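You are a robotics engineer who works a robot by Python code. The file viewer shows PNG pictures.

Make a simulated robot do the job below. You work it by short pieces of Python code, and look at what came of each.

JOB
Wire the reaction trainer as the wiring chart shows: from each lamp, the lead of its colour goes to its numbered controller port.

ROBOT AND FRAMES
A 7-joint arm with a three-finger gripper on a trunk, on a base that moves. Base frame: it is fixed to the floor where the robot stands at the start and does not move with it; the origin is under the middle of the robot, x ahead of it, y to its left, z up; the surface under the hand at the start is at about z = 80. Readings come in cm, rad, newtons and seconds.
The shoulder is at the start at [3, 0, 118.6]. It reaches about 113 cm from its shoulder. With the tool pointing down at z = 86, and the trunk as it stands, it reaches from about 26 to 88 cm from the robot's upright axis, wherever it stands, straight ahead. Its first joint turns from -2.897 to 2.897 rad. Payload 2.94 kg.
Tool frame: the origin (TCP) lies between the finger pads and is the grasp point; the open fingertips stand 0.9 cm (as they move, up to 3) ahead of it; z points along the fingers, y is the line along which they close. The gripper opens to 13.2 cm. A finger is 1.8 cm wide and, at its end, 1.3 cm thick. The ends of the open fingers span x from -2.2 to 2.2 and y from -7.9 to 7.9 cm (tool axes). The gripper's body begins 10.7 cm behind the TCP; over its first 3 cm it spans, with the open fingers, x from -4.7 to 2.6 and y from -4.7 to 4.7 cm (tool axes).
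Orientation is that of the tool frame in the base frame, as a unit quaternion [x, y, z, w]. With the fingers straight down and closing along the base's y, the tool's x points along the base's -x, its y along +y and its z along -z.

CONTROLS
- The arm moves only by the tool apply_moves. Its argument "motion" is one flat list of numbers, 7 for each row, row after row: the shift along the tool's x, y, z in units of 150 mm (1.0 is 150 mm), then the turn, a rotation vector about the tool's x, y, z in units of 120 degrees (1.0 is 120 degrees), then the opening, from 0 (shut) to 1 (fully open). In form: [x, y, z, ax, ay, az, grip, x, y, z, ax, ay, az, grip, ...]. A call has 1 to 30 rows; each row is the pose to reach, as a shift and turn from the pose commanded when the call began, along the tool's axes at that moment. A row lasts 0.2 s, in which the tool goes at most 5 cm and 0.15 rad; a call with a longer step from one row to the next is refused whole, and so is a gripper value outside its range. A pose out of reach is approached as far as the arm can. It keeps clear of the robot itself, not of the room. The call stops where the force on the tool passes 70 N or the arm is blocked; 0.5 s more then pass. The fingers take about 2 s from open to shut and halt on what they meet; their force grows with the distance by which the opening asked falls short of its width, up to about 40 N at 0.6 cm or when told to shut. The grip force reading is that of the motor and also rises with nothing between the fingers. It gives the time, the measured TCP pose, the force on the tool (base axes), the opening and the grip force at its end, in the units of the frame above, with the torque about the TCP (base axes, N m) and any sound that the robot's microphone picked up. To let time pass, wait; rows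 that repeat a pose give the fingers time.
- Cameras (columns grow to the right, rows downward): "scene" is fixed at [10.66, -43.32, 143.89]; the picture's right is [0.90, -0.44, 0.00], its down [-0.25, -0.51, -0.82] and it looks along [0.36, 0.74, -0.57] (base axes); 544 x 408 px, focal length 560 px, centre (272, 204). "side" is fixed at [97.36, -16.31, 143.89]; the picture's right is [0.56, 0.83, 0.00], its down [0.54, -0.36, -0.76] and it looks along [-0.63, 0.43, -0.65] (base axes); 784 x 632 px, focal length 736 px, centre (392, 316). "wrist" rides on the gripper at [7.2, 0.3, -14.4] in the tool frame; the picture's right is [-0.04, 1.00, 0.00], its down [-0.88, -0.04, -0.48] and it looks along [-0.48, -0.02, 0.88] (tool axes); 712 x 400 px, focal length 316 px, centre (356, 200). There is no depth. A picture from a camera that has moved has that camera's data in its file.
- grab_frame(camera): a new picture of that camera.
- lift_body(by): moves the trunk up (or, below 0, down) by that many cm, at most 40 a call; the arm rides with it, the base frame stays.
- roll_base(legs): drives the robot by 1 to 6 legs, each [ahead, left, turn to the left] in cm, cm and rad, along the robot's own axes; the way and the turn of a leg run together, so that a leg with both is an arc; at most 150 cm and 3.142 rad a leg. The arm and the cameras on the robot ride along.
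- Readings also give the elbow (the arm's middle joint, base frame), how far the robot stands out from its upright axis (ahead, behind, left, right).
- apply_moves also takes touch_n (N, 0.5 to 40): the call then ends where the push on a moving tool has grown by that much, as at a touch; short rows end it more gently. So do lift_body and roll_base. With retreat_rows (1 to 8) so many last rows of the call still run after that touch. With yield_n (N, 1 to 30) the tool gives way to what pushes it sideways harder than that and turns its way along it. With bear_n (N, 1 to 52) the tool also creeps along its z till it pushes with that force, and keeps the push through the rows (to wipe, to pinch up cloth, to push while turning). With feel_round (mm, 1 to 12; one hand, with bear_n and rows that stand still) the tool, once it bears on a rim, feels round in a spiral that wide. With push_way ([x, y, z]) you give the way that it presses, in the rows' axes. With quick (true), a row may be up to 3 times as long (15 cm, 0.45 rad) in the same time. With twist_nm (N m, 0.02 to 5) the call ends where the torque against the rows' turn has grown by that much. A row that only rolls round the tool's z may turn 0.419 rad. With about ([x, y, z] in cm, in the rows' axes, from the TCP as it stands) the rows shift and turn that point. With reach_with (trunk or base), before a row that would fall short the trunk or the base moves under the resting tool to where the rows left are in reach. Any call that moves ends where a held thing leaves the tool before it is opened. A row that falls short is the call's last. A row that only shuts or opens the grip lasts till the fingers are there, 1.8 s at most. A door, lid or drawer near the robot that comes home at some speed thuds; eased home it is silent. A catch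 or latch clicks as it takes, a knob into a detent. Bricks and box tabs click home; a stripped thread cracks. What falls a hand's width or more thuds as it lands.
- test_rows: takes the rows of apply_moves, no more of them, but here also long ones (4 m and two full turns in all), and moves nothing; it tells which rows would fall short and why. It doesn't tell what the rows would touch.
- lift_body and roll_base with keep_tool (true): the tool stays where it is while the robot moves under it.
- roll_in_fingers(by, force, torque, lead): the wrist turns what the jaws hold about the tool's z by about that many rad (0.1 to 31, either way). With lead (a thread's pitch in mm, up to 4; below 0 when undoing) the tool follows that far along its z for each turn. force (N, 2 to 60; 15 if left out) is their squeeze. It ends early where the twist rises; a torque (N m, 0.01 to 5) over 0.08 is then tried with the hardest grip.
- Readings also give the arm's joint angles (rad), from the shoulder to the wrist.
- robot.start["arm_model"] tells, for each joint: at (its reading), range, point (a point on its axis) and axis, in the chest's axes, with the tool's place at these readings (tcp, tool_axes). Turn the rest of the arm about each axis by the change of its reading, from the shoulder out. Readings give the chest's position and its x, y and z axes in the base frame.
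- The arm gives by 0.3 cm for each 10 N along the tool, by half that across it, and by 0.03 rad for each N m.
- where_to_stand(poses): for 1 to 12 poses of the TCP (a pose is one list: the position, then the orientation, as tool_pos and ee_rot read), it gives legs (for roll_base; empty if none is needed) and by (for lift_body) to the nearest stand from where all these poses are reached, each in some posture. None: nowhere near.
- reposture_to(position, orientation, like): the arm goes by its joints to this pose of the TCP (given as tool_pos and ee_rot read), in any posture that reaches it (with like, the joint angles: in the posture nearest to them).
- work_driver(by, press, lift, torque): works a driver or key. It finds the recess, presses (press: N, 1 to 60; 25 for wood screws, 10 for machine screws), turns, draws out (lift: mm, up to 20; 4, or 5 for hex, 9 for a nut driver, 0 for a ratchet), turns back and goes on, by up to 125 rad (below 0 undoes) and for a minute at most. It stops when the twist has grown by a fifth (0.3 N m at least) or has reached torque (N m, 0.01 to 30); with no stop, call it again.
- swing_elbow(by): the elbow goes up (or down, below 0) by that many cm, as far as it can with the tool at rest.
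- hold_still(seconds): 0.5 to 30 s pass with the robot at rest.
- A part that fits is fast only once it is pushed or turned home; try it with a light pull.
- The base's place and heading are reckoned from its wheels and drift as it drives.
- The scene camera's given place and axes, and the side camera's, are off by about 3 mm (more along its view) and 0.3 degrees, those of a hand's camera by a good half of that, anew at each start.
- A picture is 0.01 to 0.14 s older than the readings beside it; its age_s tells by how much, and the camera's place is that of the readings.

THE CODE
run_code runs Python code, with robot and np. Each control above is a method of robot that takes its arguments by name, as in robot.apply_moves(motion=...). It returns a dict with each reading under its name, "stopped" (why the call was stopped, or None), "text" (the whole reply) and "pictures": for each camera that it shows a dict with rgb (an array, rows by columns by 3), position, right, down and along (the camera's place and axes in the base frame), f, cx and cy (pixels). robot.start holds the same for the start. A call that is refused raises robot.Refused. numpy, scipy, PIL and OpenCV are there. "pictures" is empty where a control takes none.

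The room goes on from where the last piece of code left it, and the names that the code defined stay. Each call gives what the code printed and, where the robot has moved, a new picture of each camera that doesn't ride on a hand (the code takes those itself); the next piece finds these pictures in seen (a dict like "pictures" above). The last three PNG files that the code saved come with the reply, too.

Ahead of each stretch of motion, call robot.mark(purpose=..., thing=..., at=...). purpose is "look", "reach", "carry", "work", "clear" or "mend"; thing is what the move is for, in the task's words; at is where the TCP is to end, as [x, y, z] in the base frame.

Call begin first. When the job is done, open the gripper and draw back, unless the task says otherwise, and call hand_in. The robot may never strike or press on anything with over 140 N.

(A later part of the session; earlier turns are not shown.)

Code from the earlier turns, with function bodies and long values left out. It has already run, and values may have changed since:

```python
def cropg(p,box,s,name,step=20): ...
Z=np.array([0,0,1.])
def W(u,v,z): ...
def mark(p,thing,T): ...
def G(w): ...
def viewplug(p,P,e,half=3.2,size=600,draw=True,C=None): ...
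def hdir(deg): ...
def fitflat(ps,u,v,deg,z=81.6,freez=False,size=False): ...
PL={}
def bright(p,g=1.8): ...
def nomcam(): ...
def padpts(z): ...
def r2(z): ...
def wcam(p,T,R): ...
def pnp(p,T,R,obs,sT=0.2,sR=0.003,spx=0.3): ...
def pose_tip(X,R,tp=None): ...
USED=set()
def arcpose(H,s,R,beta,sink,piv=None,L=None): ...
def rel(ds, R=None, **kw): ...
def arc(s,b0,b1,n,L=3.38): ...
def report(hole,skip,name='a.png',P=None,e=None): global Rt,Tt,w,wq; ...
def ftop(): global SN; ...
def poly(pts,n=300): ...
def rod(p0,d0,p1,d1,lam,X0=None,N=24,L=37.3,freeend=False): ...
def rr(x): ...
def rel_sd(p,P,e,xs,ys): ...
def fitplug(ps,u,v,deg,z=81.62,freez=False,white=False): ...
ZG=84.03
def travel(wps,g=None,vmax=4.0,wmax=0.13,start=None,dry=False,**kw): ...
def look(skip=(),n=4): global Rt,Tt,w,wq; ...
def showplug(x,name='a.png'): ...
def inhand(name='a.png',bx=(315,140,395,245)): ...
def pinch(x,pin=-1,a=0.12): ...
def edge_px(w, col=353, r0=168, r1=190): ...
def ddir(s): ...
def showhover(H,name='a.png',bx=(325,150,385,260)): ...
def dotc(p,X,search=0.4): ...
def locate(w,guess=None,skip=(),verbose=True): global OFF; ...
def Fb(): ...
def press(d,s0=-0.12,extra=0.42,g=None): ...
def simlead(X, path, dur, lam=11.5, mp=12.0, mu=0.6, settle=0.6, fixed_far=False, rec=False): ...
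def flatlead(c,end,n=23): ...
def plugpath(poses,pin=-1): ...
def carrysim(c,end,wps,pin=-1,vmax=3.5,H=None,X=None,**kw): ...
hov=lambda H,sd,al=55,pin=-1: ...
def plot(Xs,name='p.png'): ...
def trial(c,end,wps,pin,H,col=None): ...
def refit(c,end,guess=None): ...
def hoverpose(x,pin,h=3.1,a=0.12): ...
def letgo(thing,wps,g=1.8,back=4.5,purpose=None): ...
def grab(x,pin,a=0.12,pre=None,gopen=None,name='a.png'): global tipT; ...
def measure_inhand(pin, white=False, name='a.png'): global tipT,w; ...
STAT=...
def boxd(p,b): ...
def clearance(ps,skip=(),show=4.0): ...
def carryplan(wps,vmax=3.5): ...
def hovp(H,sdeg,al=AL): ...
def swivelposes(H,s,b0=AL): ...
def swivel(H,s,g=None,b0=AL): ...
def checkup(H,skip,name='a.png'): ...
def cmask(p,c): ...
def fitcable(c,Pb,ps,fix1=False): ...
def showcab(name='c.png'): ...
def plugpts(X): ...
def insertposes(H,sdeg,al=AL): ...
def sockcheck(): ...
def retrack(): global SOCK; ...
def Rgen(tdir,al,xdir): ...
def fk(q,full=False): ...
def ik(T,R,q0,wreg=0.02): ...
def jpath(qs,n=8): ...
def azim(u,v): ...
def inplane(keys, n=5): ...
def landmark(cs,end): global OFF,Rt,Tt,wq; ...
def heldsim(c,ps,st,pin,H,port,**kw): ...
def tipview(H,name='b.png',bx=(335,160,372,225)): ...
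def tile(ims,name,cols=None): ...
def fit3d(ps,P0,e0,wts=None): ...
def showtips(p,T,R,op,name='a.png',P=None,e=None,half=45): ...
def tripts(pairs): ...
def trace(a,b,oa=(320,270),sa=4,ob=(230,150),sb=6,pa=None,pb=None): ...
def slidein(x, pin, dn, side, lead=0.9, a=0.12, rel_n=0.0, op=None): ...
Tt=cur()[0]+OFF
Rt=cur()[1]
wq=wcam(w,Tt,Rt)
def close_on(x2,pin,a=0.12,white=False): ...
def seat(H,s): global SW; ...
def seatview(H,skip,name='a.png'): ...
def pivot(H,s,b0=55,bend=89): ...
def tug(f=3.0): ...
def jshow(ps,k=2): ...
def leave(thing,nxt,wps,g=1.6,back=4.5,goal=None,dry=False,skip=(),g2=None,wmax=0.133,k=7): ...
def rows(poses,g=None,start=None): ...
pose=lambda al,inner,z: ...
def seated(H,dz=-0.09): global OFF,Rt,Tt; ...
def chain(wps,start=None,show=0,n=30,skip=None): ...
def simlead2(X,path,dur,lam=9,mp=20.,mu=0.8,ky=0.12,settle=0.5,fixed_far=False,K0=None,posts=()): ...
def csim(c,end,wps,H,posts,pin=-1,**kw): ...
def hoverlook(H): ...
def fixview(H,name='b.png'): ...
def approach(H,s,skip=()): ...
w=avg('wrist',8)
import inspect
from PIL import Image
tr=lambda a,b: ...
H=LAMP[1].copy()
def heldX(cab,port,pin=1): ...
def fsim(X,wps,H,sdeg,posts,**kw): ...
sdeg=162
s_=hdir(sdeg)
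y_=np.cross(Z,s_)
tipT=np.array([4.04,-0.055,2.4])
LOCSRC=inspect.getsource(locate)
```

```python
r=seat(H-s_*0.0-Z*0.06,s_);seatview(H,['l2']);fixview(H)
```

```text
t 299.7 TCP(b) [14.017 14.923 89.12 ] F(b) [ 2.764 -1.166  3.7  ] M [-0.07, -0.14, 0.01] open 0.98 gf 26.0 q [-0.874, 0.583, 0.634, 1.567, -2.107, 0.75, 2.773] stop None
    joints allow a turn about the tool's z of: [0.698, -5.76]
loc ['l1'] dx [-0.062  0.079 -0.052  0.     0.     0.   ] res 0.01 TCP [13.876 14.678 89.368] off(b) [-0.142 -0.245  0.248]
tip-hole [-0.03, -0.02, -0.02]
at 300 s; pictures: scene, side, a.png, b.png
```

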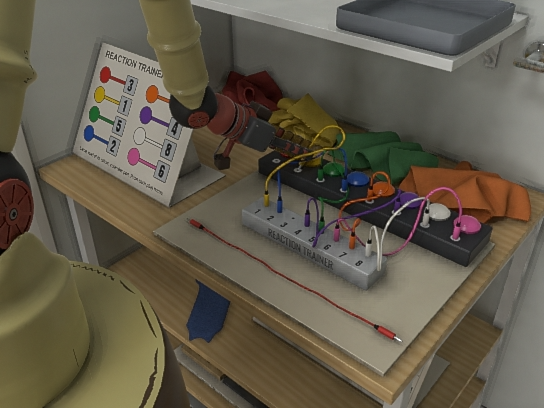

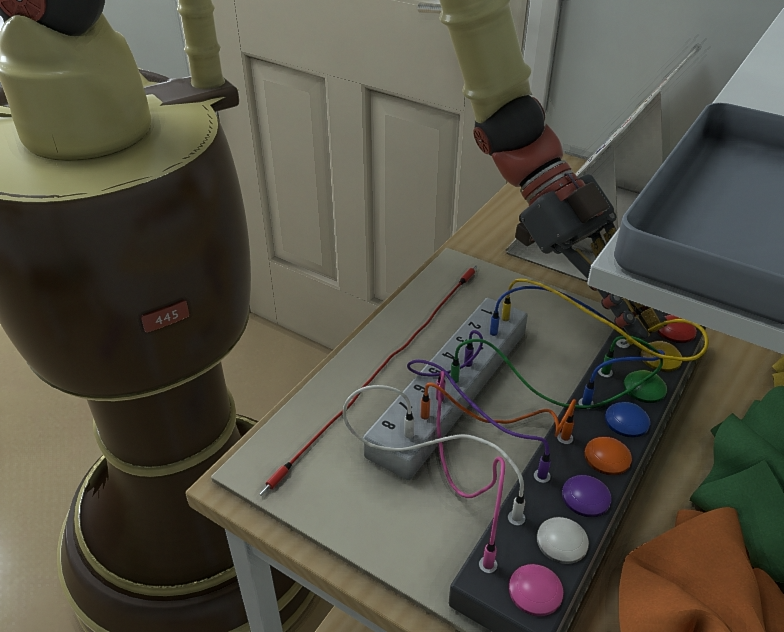

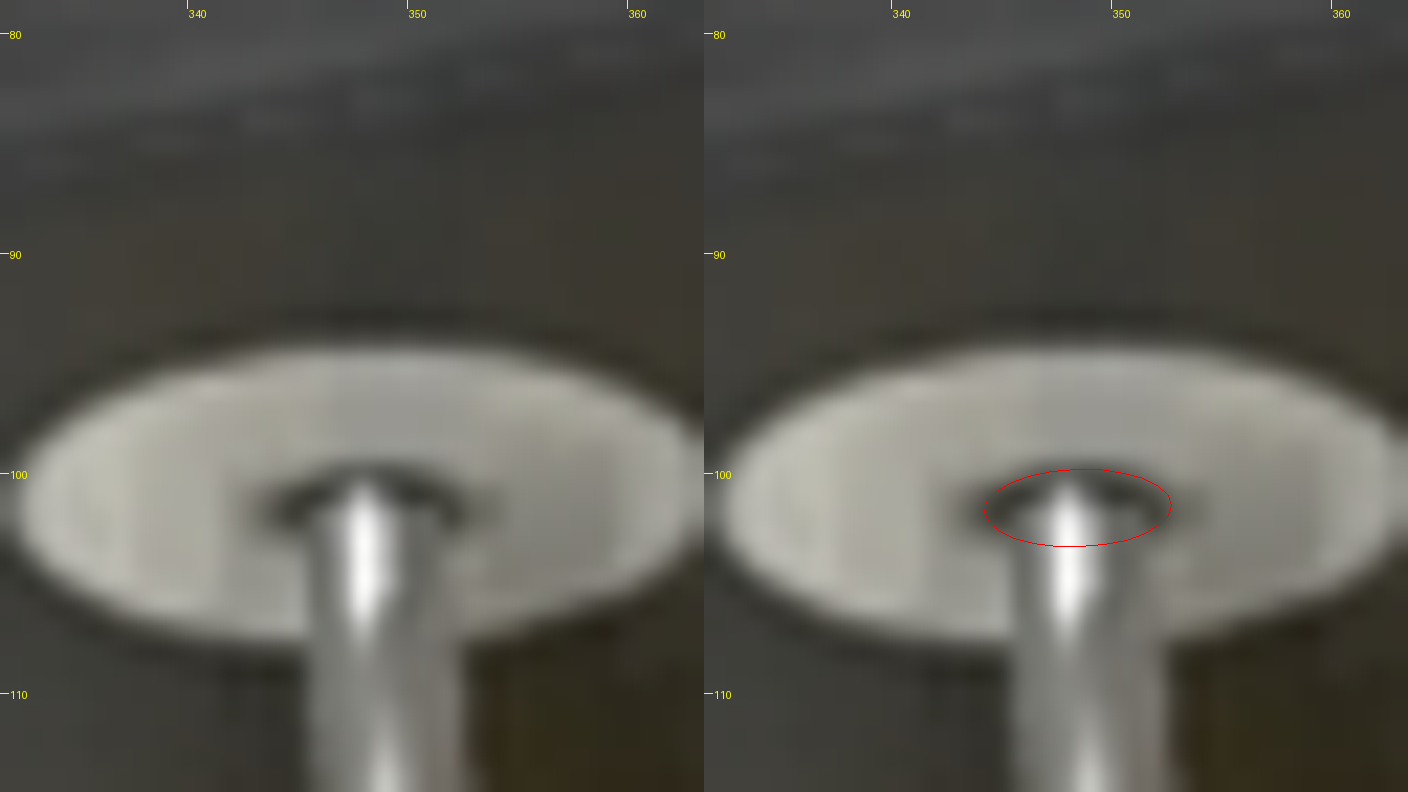

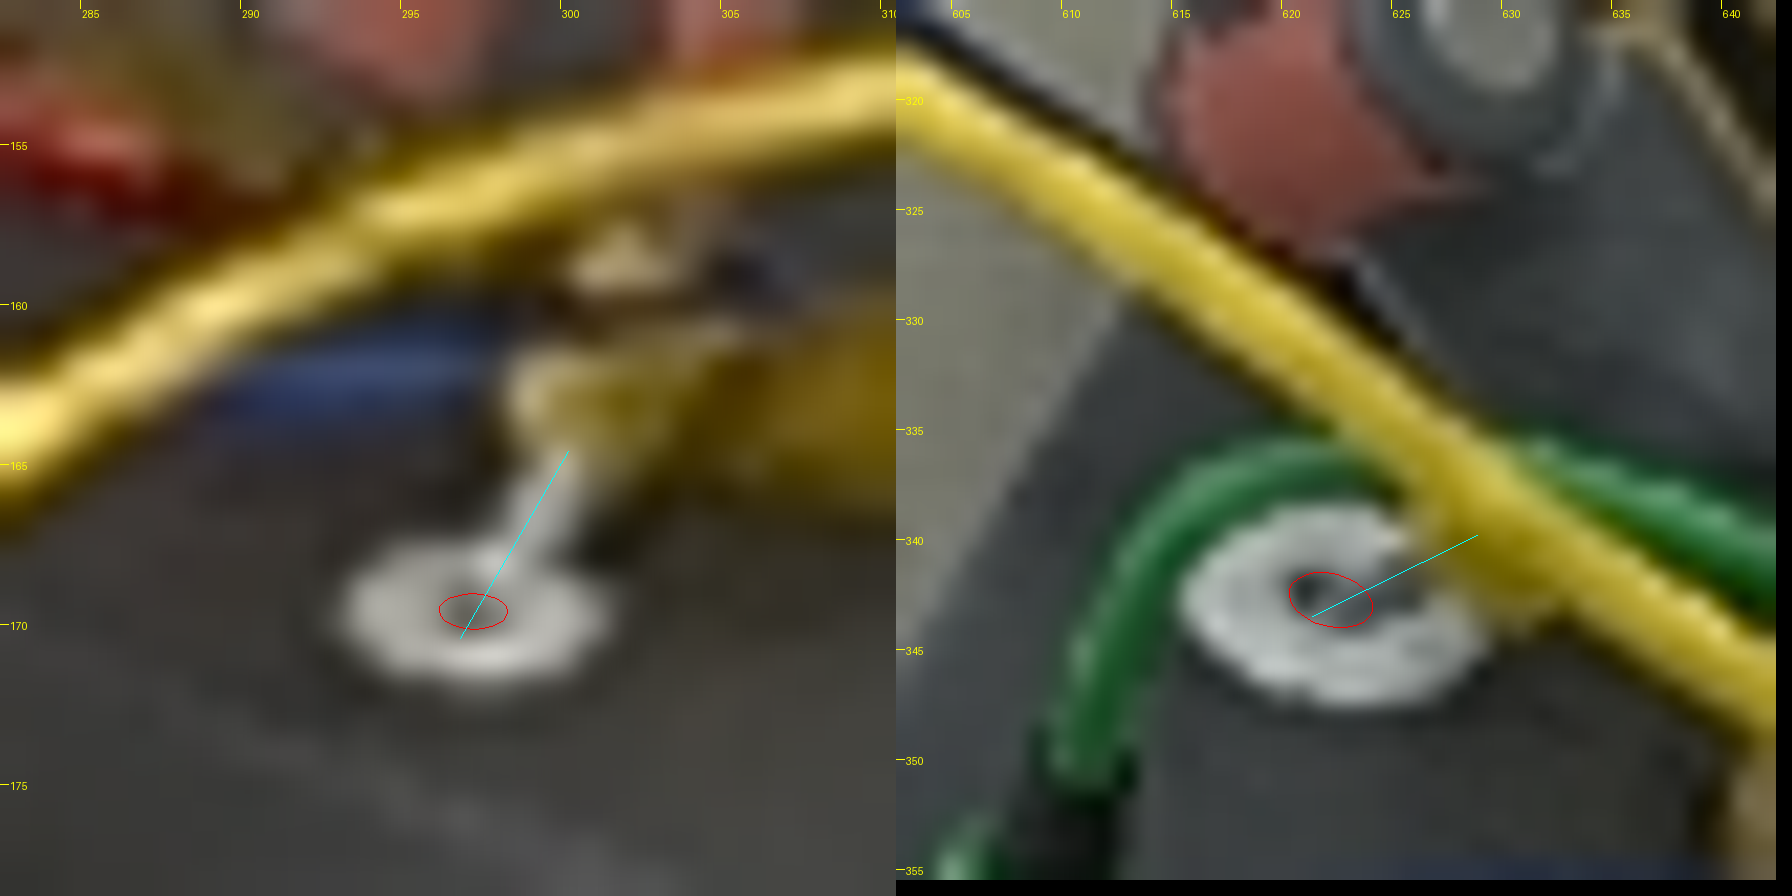

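```python
r=pivot(H,s_);d=checkup(H,['l2']);fixview(H)
Image.fromarray(w['rgb']).resize((1424,800),Image.LANCZOS).save('w.png')
```

```text
t 301.8 TCP(b) [12.121 15.495 89.13 ] F(b) [ 2.216 -1.694  5.   ] M [-0.04, -0.21, 0.0] open 0.98 gf 27.4 q [-0.902, 0.56, 0.654, 1.592, -2.098, 0.775, 2.794] stop None
    joints allow a turn about the tool's z of: [0.698, -5.76]
loc ['l1'] dx [-0.017  0.06   0.018  0.     0.     0.   ] res 0.01 TCP [11.987 15.312 89.397] off(b) [-0.134 -0.183  0.267]
pivot-hole s,y,z -0.04 -0.06 2.92 home z 2.16
at 302 s; pictures: scene, side, a.png, b.png, w.png
```

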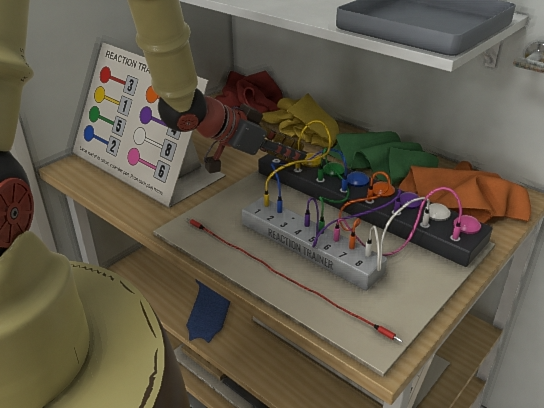

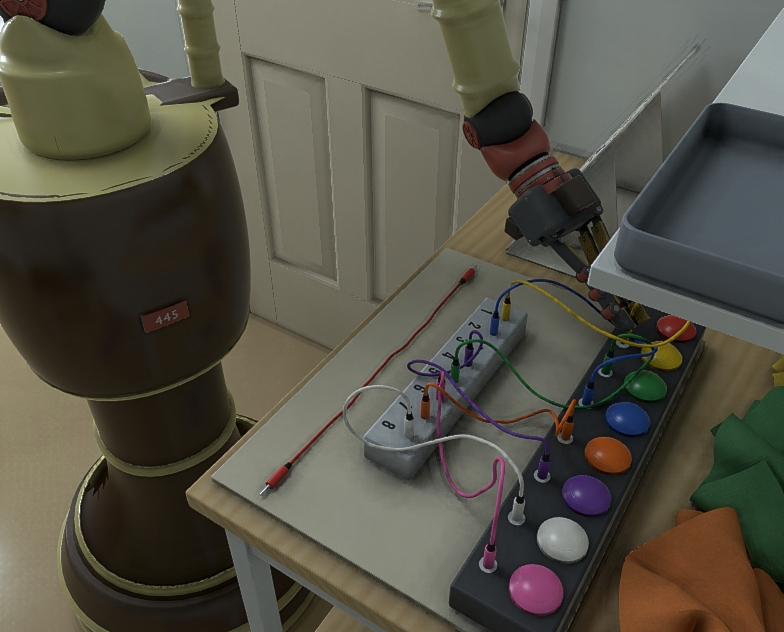

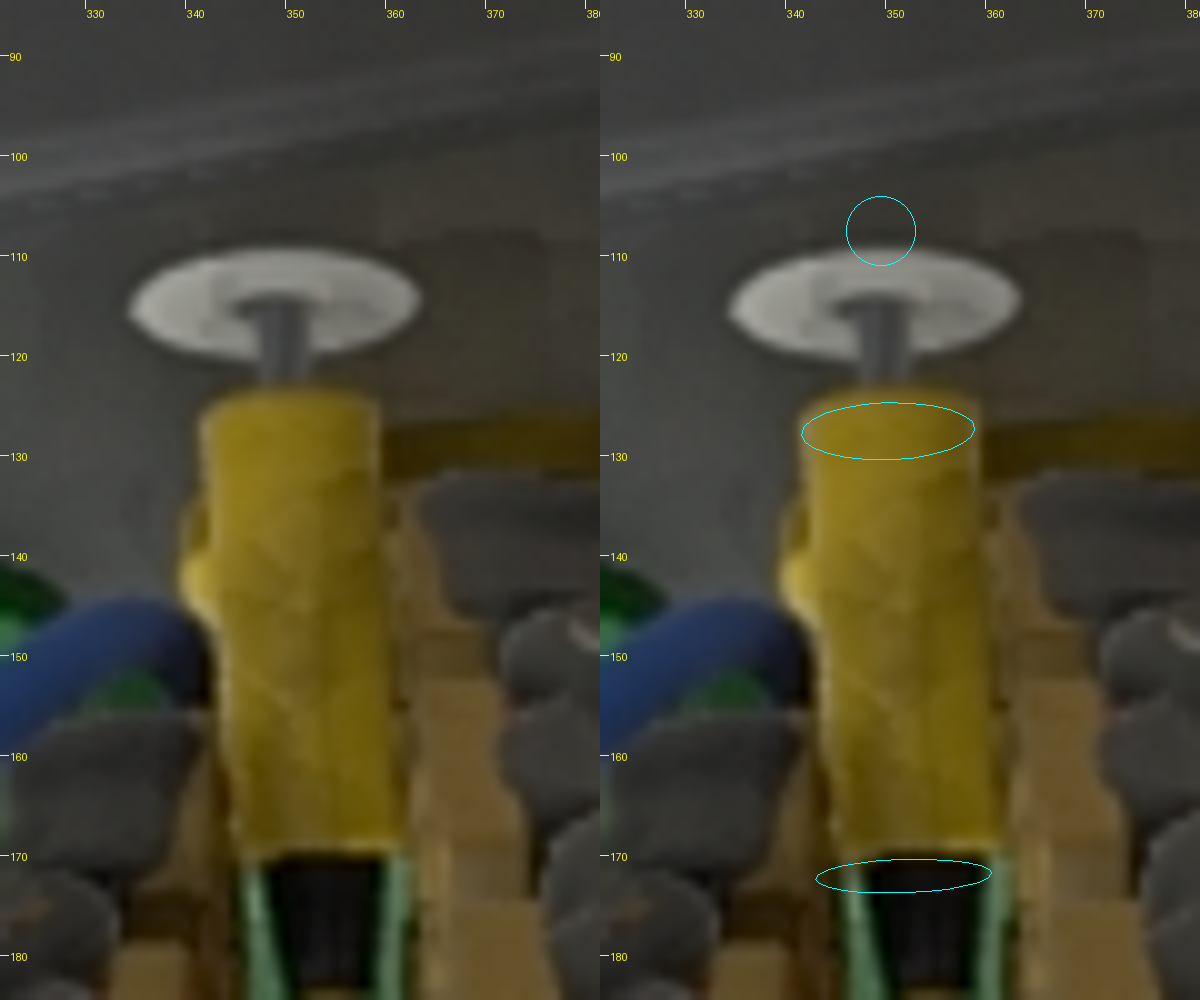

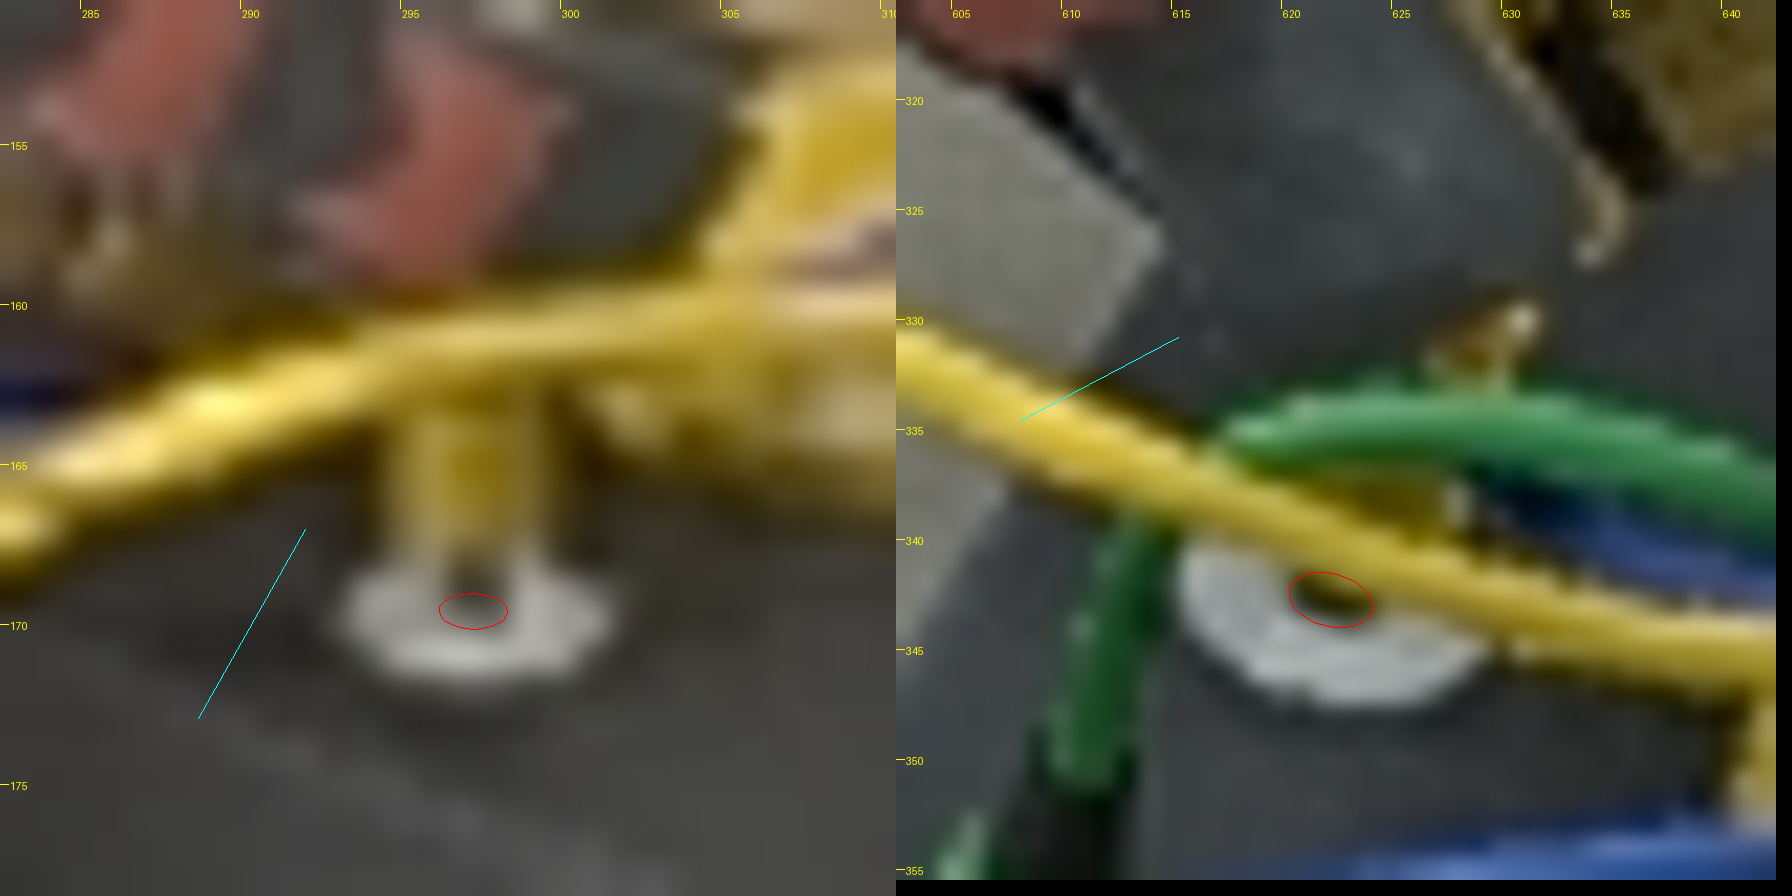

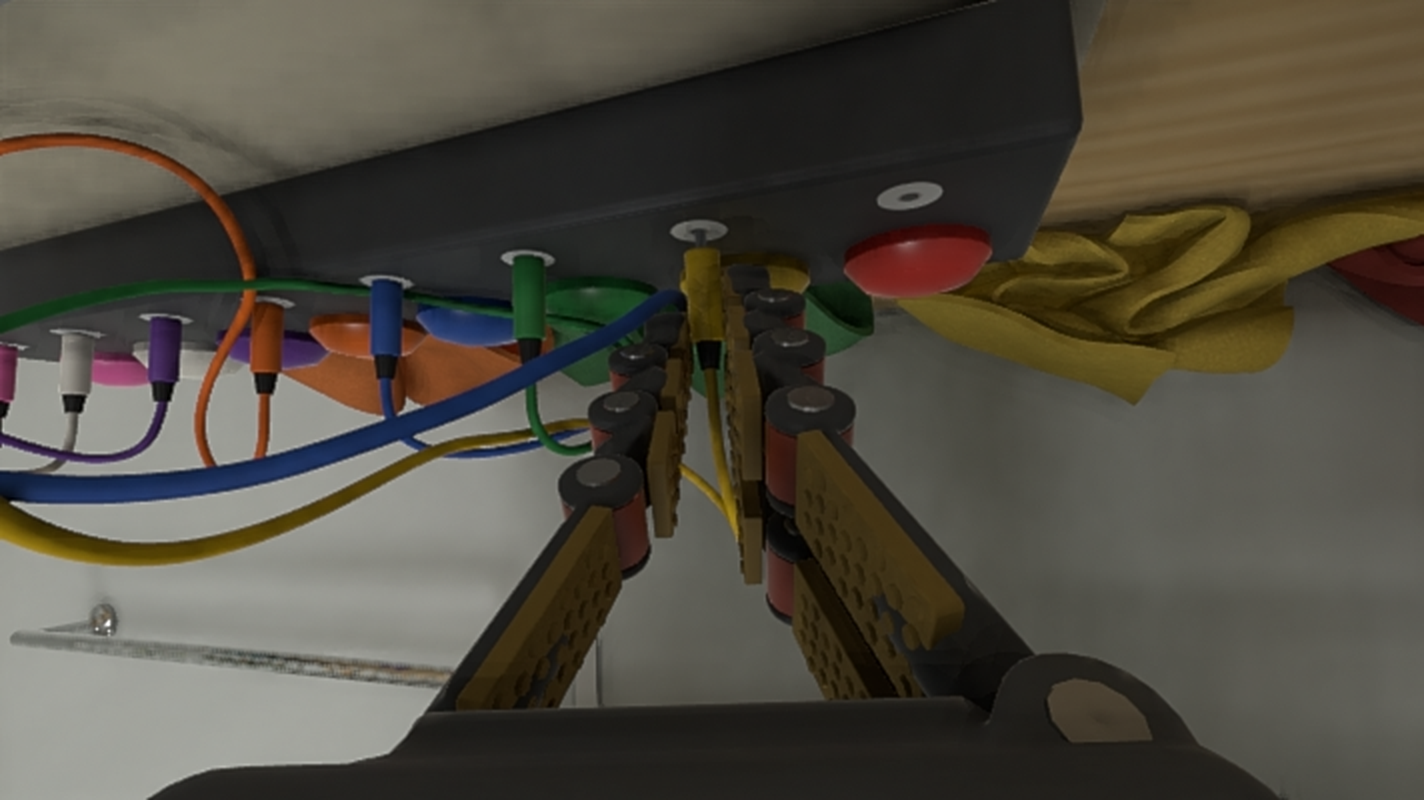

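```python
d=-s_*0.12+y_*(d@y_)*0.7+Z*d[2]
ok=press(d,s0=-0.15,extra=0.48);print(ok)
if ok: tug(3.5)
d=checkup(H,['l2'])
Image.fromarray(w['rgb']).resize((1424,800),Image.LANCZOS).save('w.png')
```

```text
lat -0.058938364891556586 0.047835395463213394 dz 1.0344574217719193
t 303.7 TCP(b) [12.165 15.498 88.46 ] F(b) [-2.868 -1.395 12.8  ] M [-0.05, -0.09, -0.03] open 0.98 gf 27.3 q [-0.901, 0.576, 0.661, 1.576, -2.105, 0.775, 2.803] stop None
    mean force: [-2.11, -2.29, 12.98]
    joints allow a turn about the tool's z of: [0.175, -5.76]
    heard: snap
True
t 305.0 TCP(b) [12.18  15.481 88.46 ] F(b) [ 2.76  -0.405  0.1  ] M [0.04, -0.13, 0.01] open 0.98 gf 27.5 q [-0.899, 0.565, 0.663, 1.583, -2.107, 0.771, 2.803] stop None
    mean force: [2.62, 0.77, 0.47]
    joints allow a turn about the tool's z of: [0.698, -5.76]
pull 0.47
t 305.9 TCP(b) [12.131 15.469 88.47 ] F(b) [ 3.638 -0.124 -3.5  ] M [0.07, -0.08, 0.04] open 0.97 gf 27.4 q [-0.899, 0.562, 0.665, 1.587, -2.108, 0.77, 2.805] stop None
    mean force: [2.79, 0.96, -4.16]
    joints allow a turn about the tool's z of: [0.698, -5.76]
pull -4.16
loc ['l1'] dx [ 0.016 -0.039 -0.001 -0.    -0.    -0.   ] res 0.01 TCP [11.997 15.243 88.736] off(b) [-0.134 -0.226  0.266]
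pivot-hole s,y,z -0.07 0.0 2.26 home z 2.16
at 306 s; pictures: scene, side, a.png, w.png
```

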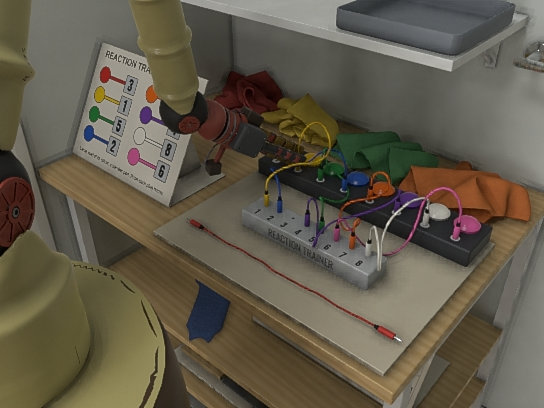

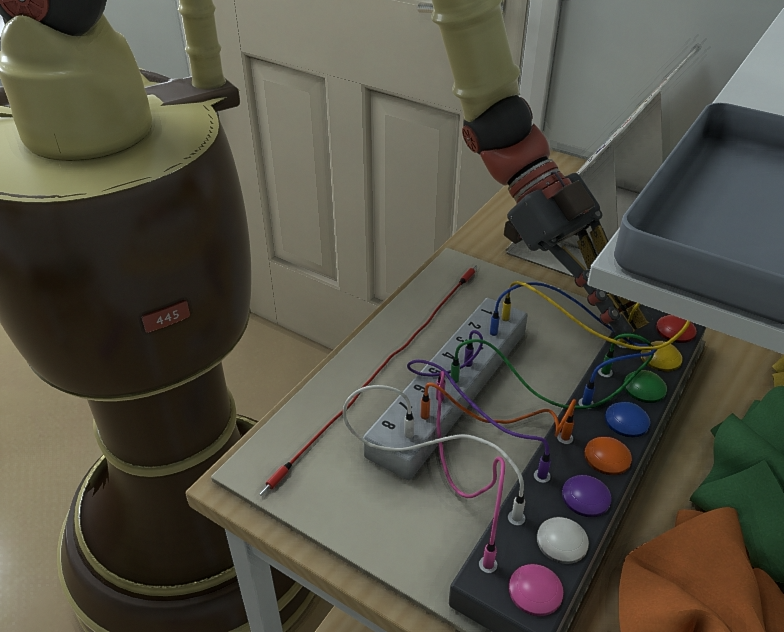

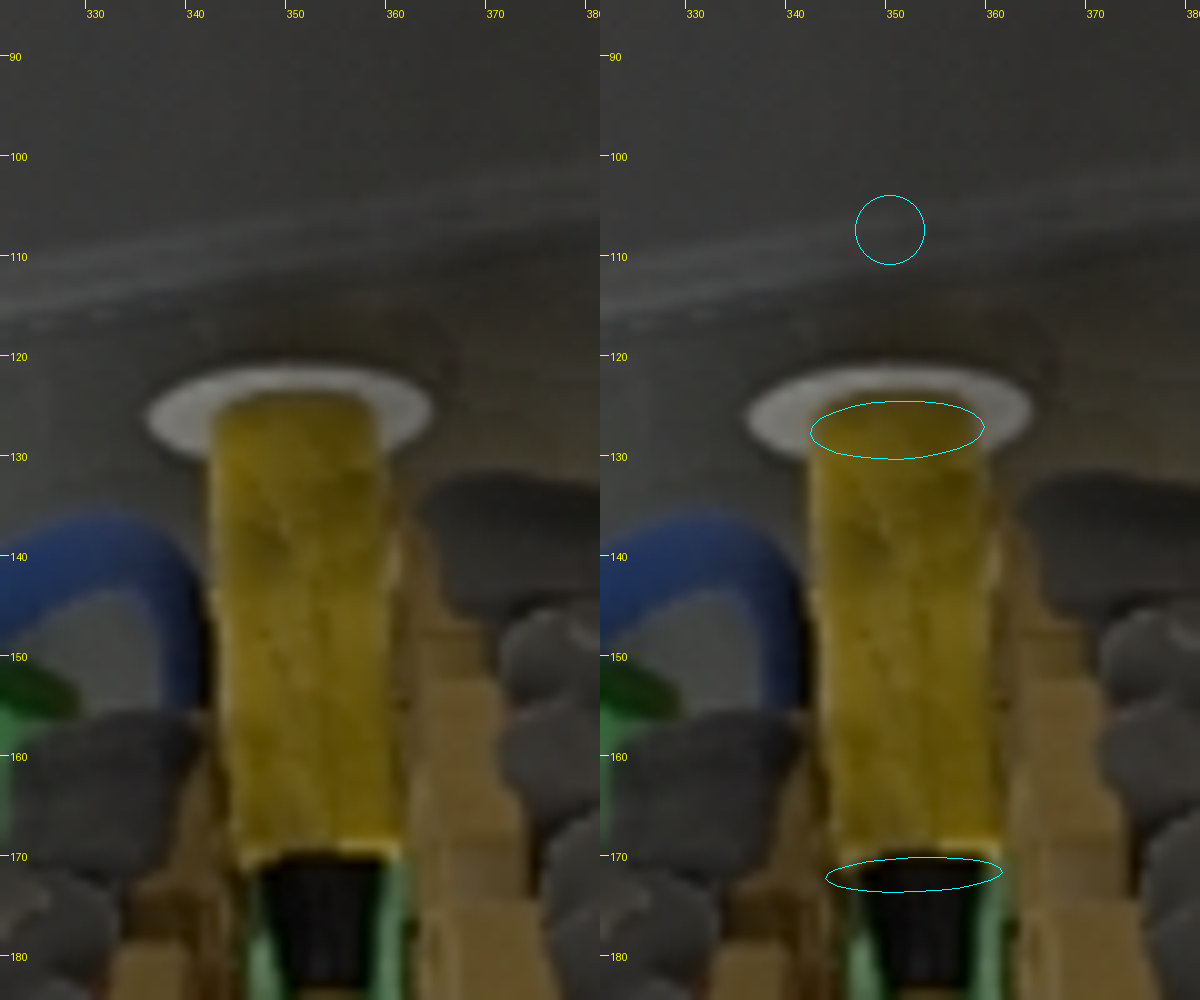

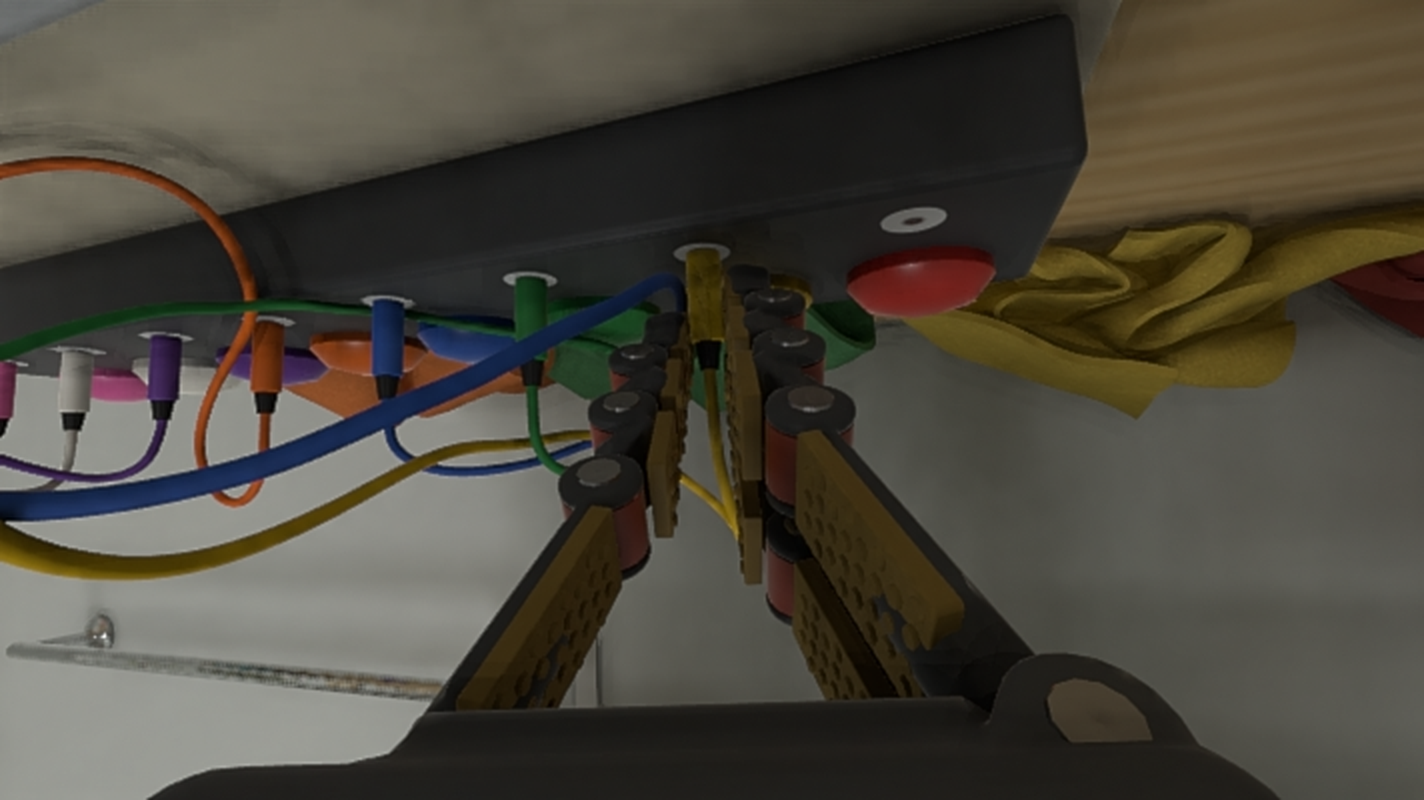

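```python
USED.add('l2');STAT['l2']=plugpts(H);ftop()
x=refit('red','L');refit('red','R');hp=hoverpose(x,-1)
wps=[(W(3.5,19,95.3),Rgen(155,40,185)),(W(-3,19.5,95.5),Rgen(150,21,222)),(W(-8.6,18.8,91.5),Rgen(145,5,258)),hp]
ps=leave("yellow lead's plug","red lead's left plug",wps,g=1.5,dry=True,skip=('l2','yellow'),g2=1.7);clearance(ps[6:],('l2','yellow'),show=8);jshow(ps,2)
```

```text
red L [-10.036  18.728  90.684  81.62 ]
red R [-10.035 -19.717 -90.02   81.62 ]
{'chart': (3.9, 'body', 2.0)}
23 every row is in reach
{'blue': (7.9, 'pt1', 0.0), 'chart': (3.9, 'body', 2.0), 'panel': (5.2, 'thumb', 14.5), 'p1': (7.7, 'thumb', 6.0)}
[12.  15.2 88.7] [-0.89  0.57  0.66  1.58 -2.11  0.76  2.8 ]
[12.  15.2 88.7] [-0.89  0.57  0.66  1.58 -2.11  0.76  2.8 ]
[ 8.9 16.2 90.9] [-0.94  0.49  0.67  1.66 -2.07  0.78  2.8 ]
[ 5.8 17.8 93.8] [-0.97  0.44  0.54  1.78 -1.86  0.66  2.43]
[ 3.7 18.9 95.3] [-0.99  0.46  0.38  1.85 -1.54  0.59  1.93]
[ 1.4 19.5 95.4] [-0.98  0.47  0.28  1.93 -1.36  0.5   1.53]
[-0.9 19.6 95.5] [-0.97  0.49  0.17  2.   -1.1   0.44  1.05]
[-3.2 19.5 95.5] [-0.95  0.52  0.08  2.04 -0.8   0.44  0.52]
[-5.4 19.3 94.7] [-0.92  0.52  0.05  2.09 -0.57  0.39  0.05]
[-7.5 19.  92.9] [-0.89  0.55  0.03  2.11 -0.32  0.38 -0.44]
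[-9.3 18.7 89.9] [-0.86  0.6   0.04  2.1  -0.11  0.37 -0.9 ]
[-10.   18.6  87.1] [-0.84  0.65  0.05  2.09  0.    0.34 -1.14]
at 306 s; pictures: scene, side
```

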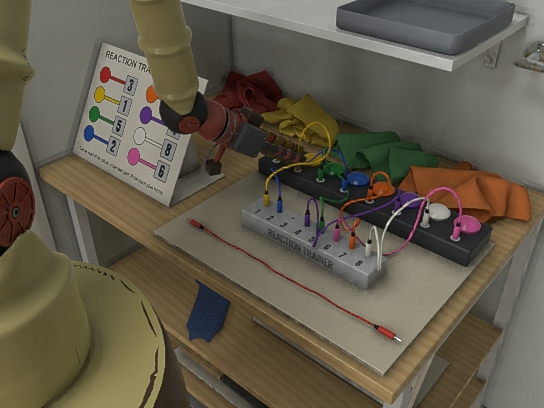

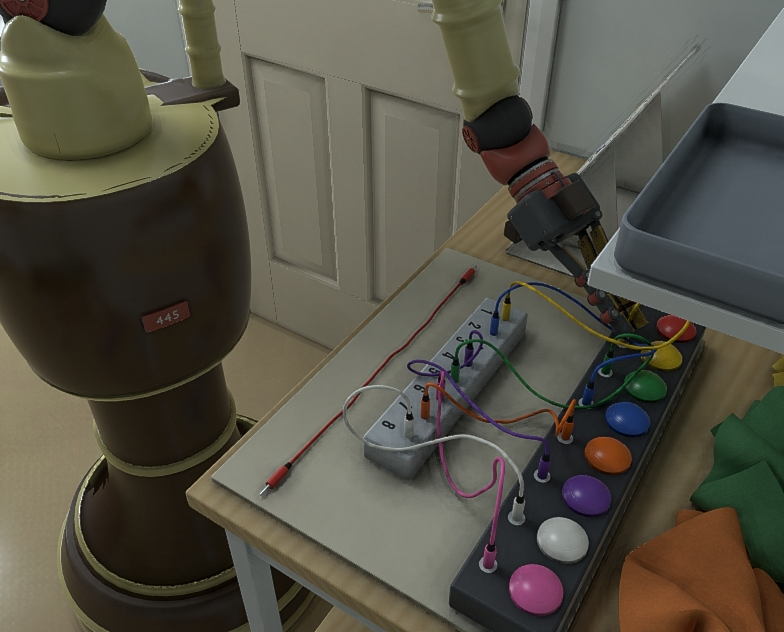

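```python
wps=[(W(3.5,18.3,95.3),Rgen(158,40,185)),(W(-3,19,95.5),Rgen(152,21,222)),(W(-8.6,18.8,91.5),Rgen(145,5,258)),hp]
ps=leave("yellow lead's plug","red lead's left plug",wps,g=1.5,skip=('l2','yellow'),g2=1.7)
ftop();retrack()
OFF=W(0.07,-0.22,0.24)-W(0,0,0)
look();Image.fromarray(w['rgb']).resize((1424,800),Image.LANCZOS).save('w.png')
x=fitplug([wq],*PL['red','L'][:3]);print(x,PL['red','L']);showplug(x)
```

```text
{}
23 every row is in reach
t 311.3 TCP(b) [-9.666 18.858 86.94 ] F(b) [-0.626 -0.713  0.   ] M [-0.02, -0.03, 0.03] open 1.68 gf 0.0 q [-0.848, 0.654, 0.049, 2.087, -0.002, 0.346, -1.127] stop None
    joints allow a turn about the tool's z of: [4.189, -1.745]
l 1 shift [-0.07  0.02] turn deg -0.17 res 0.0
no sockets
[-10.065  18.777  89.937  81.62 ] [-10.036  18.728  90.684  81.62 ]
at 311 s; pictures: scene, side, w.png, a.png
```

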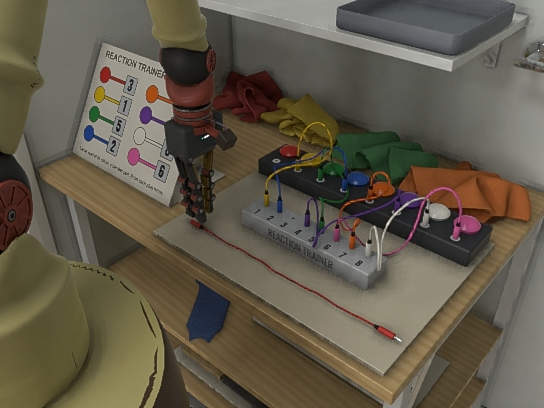

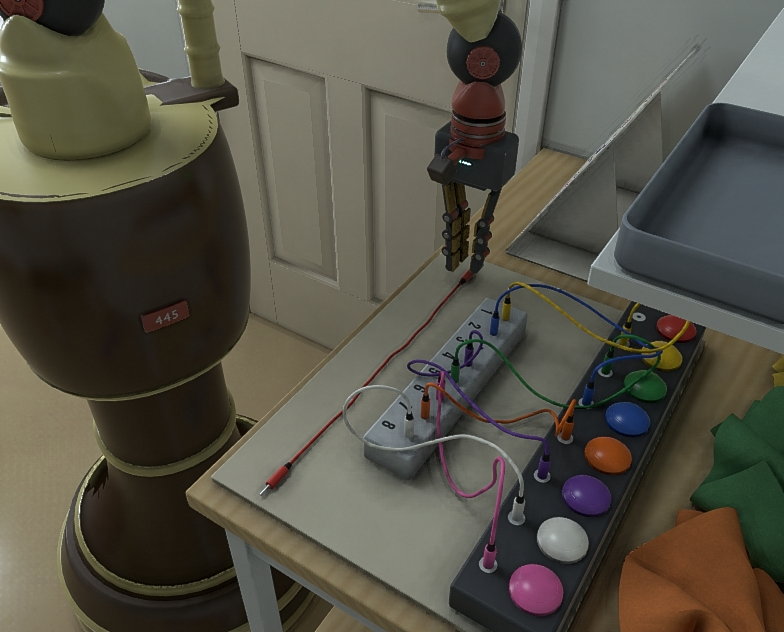

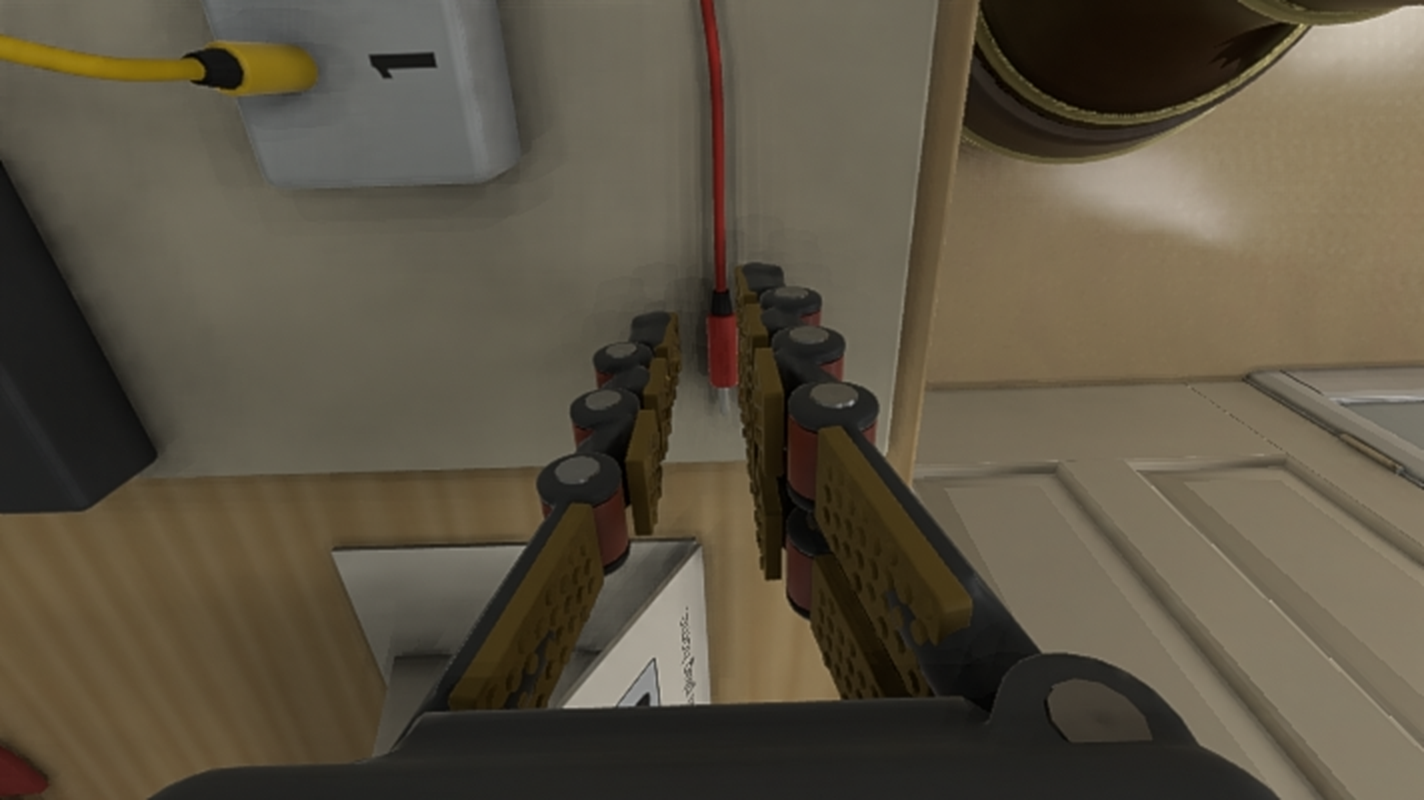

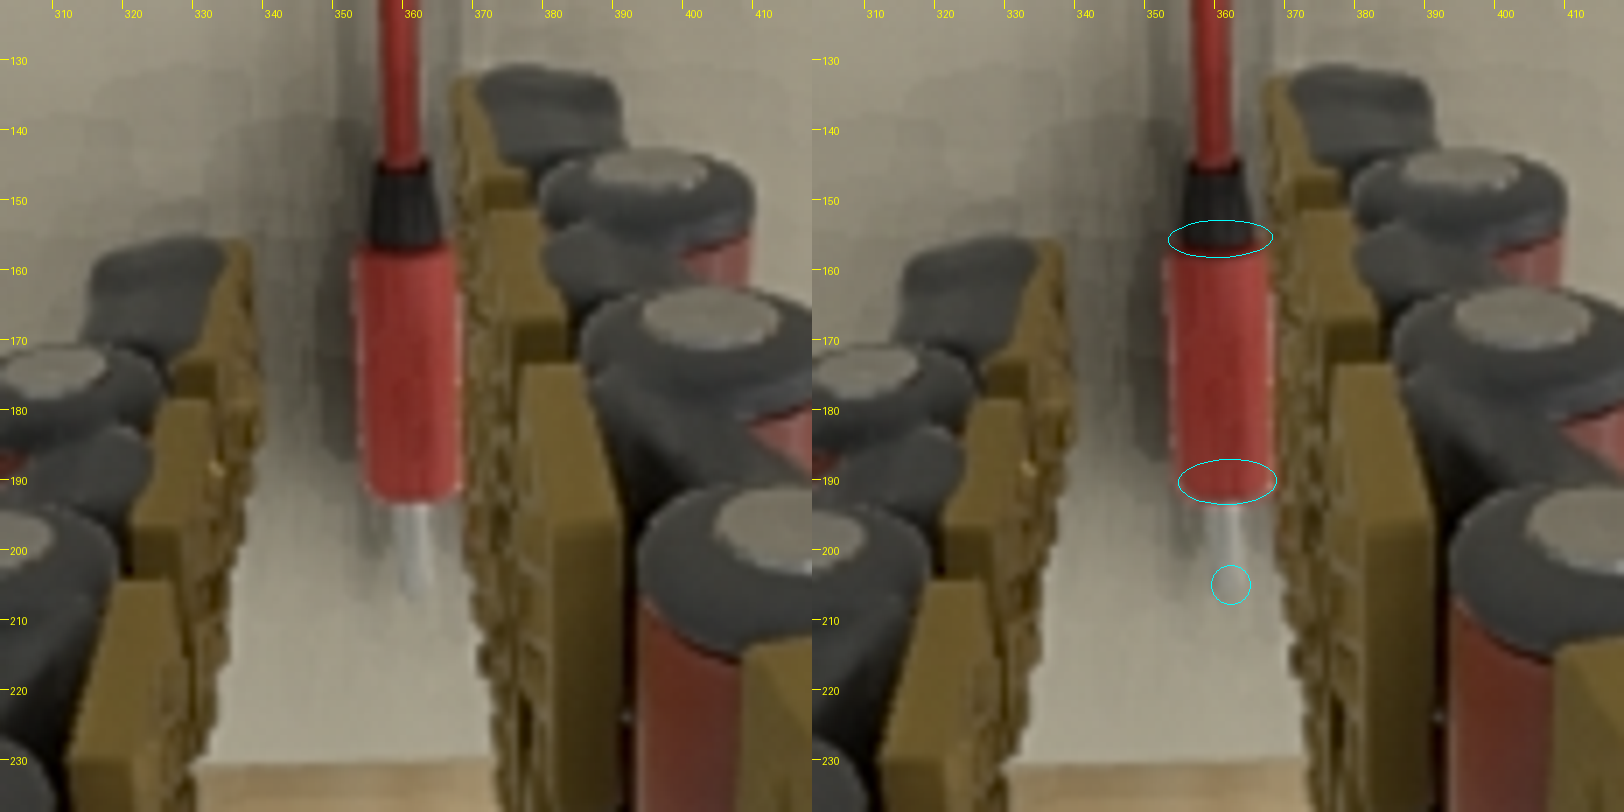

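```python
PL['red','L']=x.copy();x[2]=90.2
mark('reach',"red lead's left plug",W(x[0],x[1],ZG))
r=grab(x,-1,a=0.10);measure_inhand(-1)
ftop();cropg(bright(SN['scene'],1.2),(230,90,430,360),6,None,10).save('b.png');cropg(bright(SN['side'],1.3),(330,230,730,520),4,None,20).save('c.png')
```

```text
t 314.0 TCP(b) [-10.319  18.982  83.67 ] F(b) [-0.858  0.796  1.1  ] M [0.03, 0.08, -0.01] open 0.96 gf 25.5 q [-0.855, 0.703, 0.08, 2.07, -0.003, 0.284, -1.119] stop None
    joints allow a turn about the tool's z of: [4.189, -1.92]
a 0.1207750762760632 tipT [-3.921 -0.06   2.4  ]
at 314 s; pictures: scene, side, a.png, b.png, c.png
```

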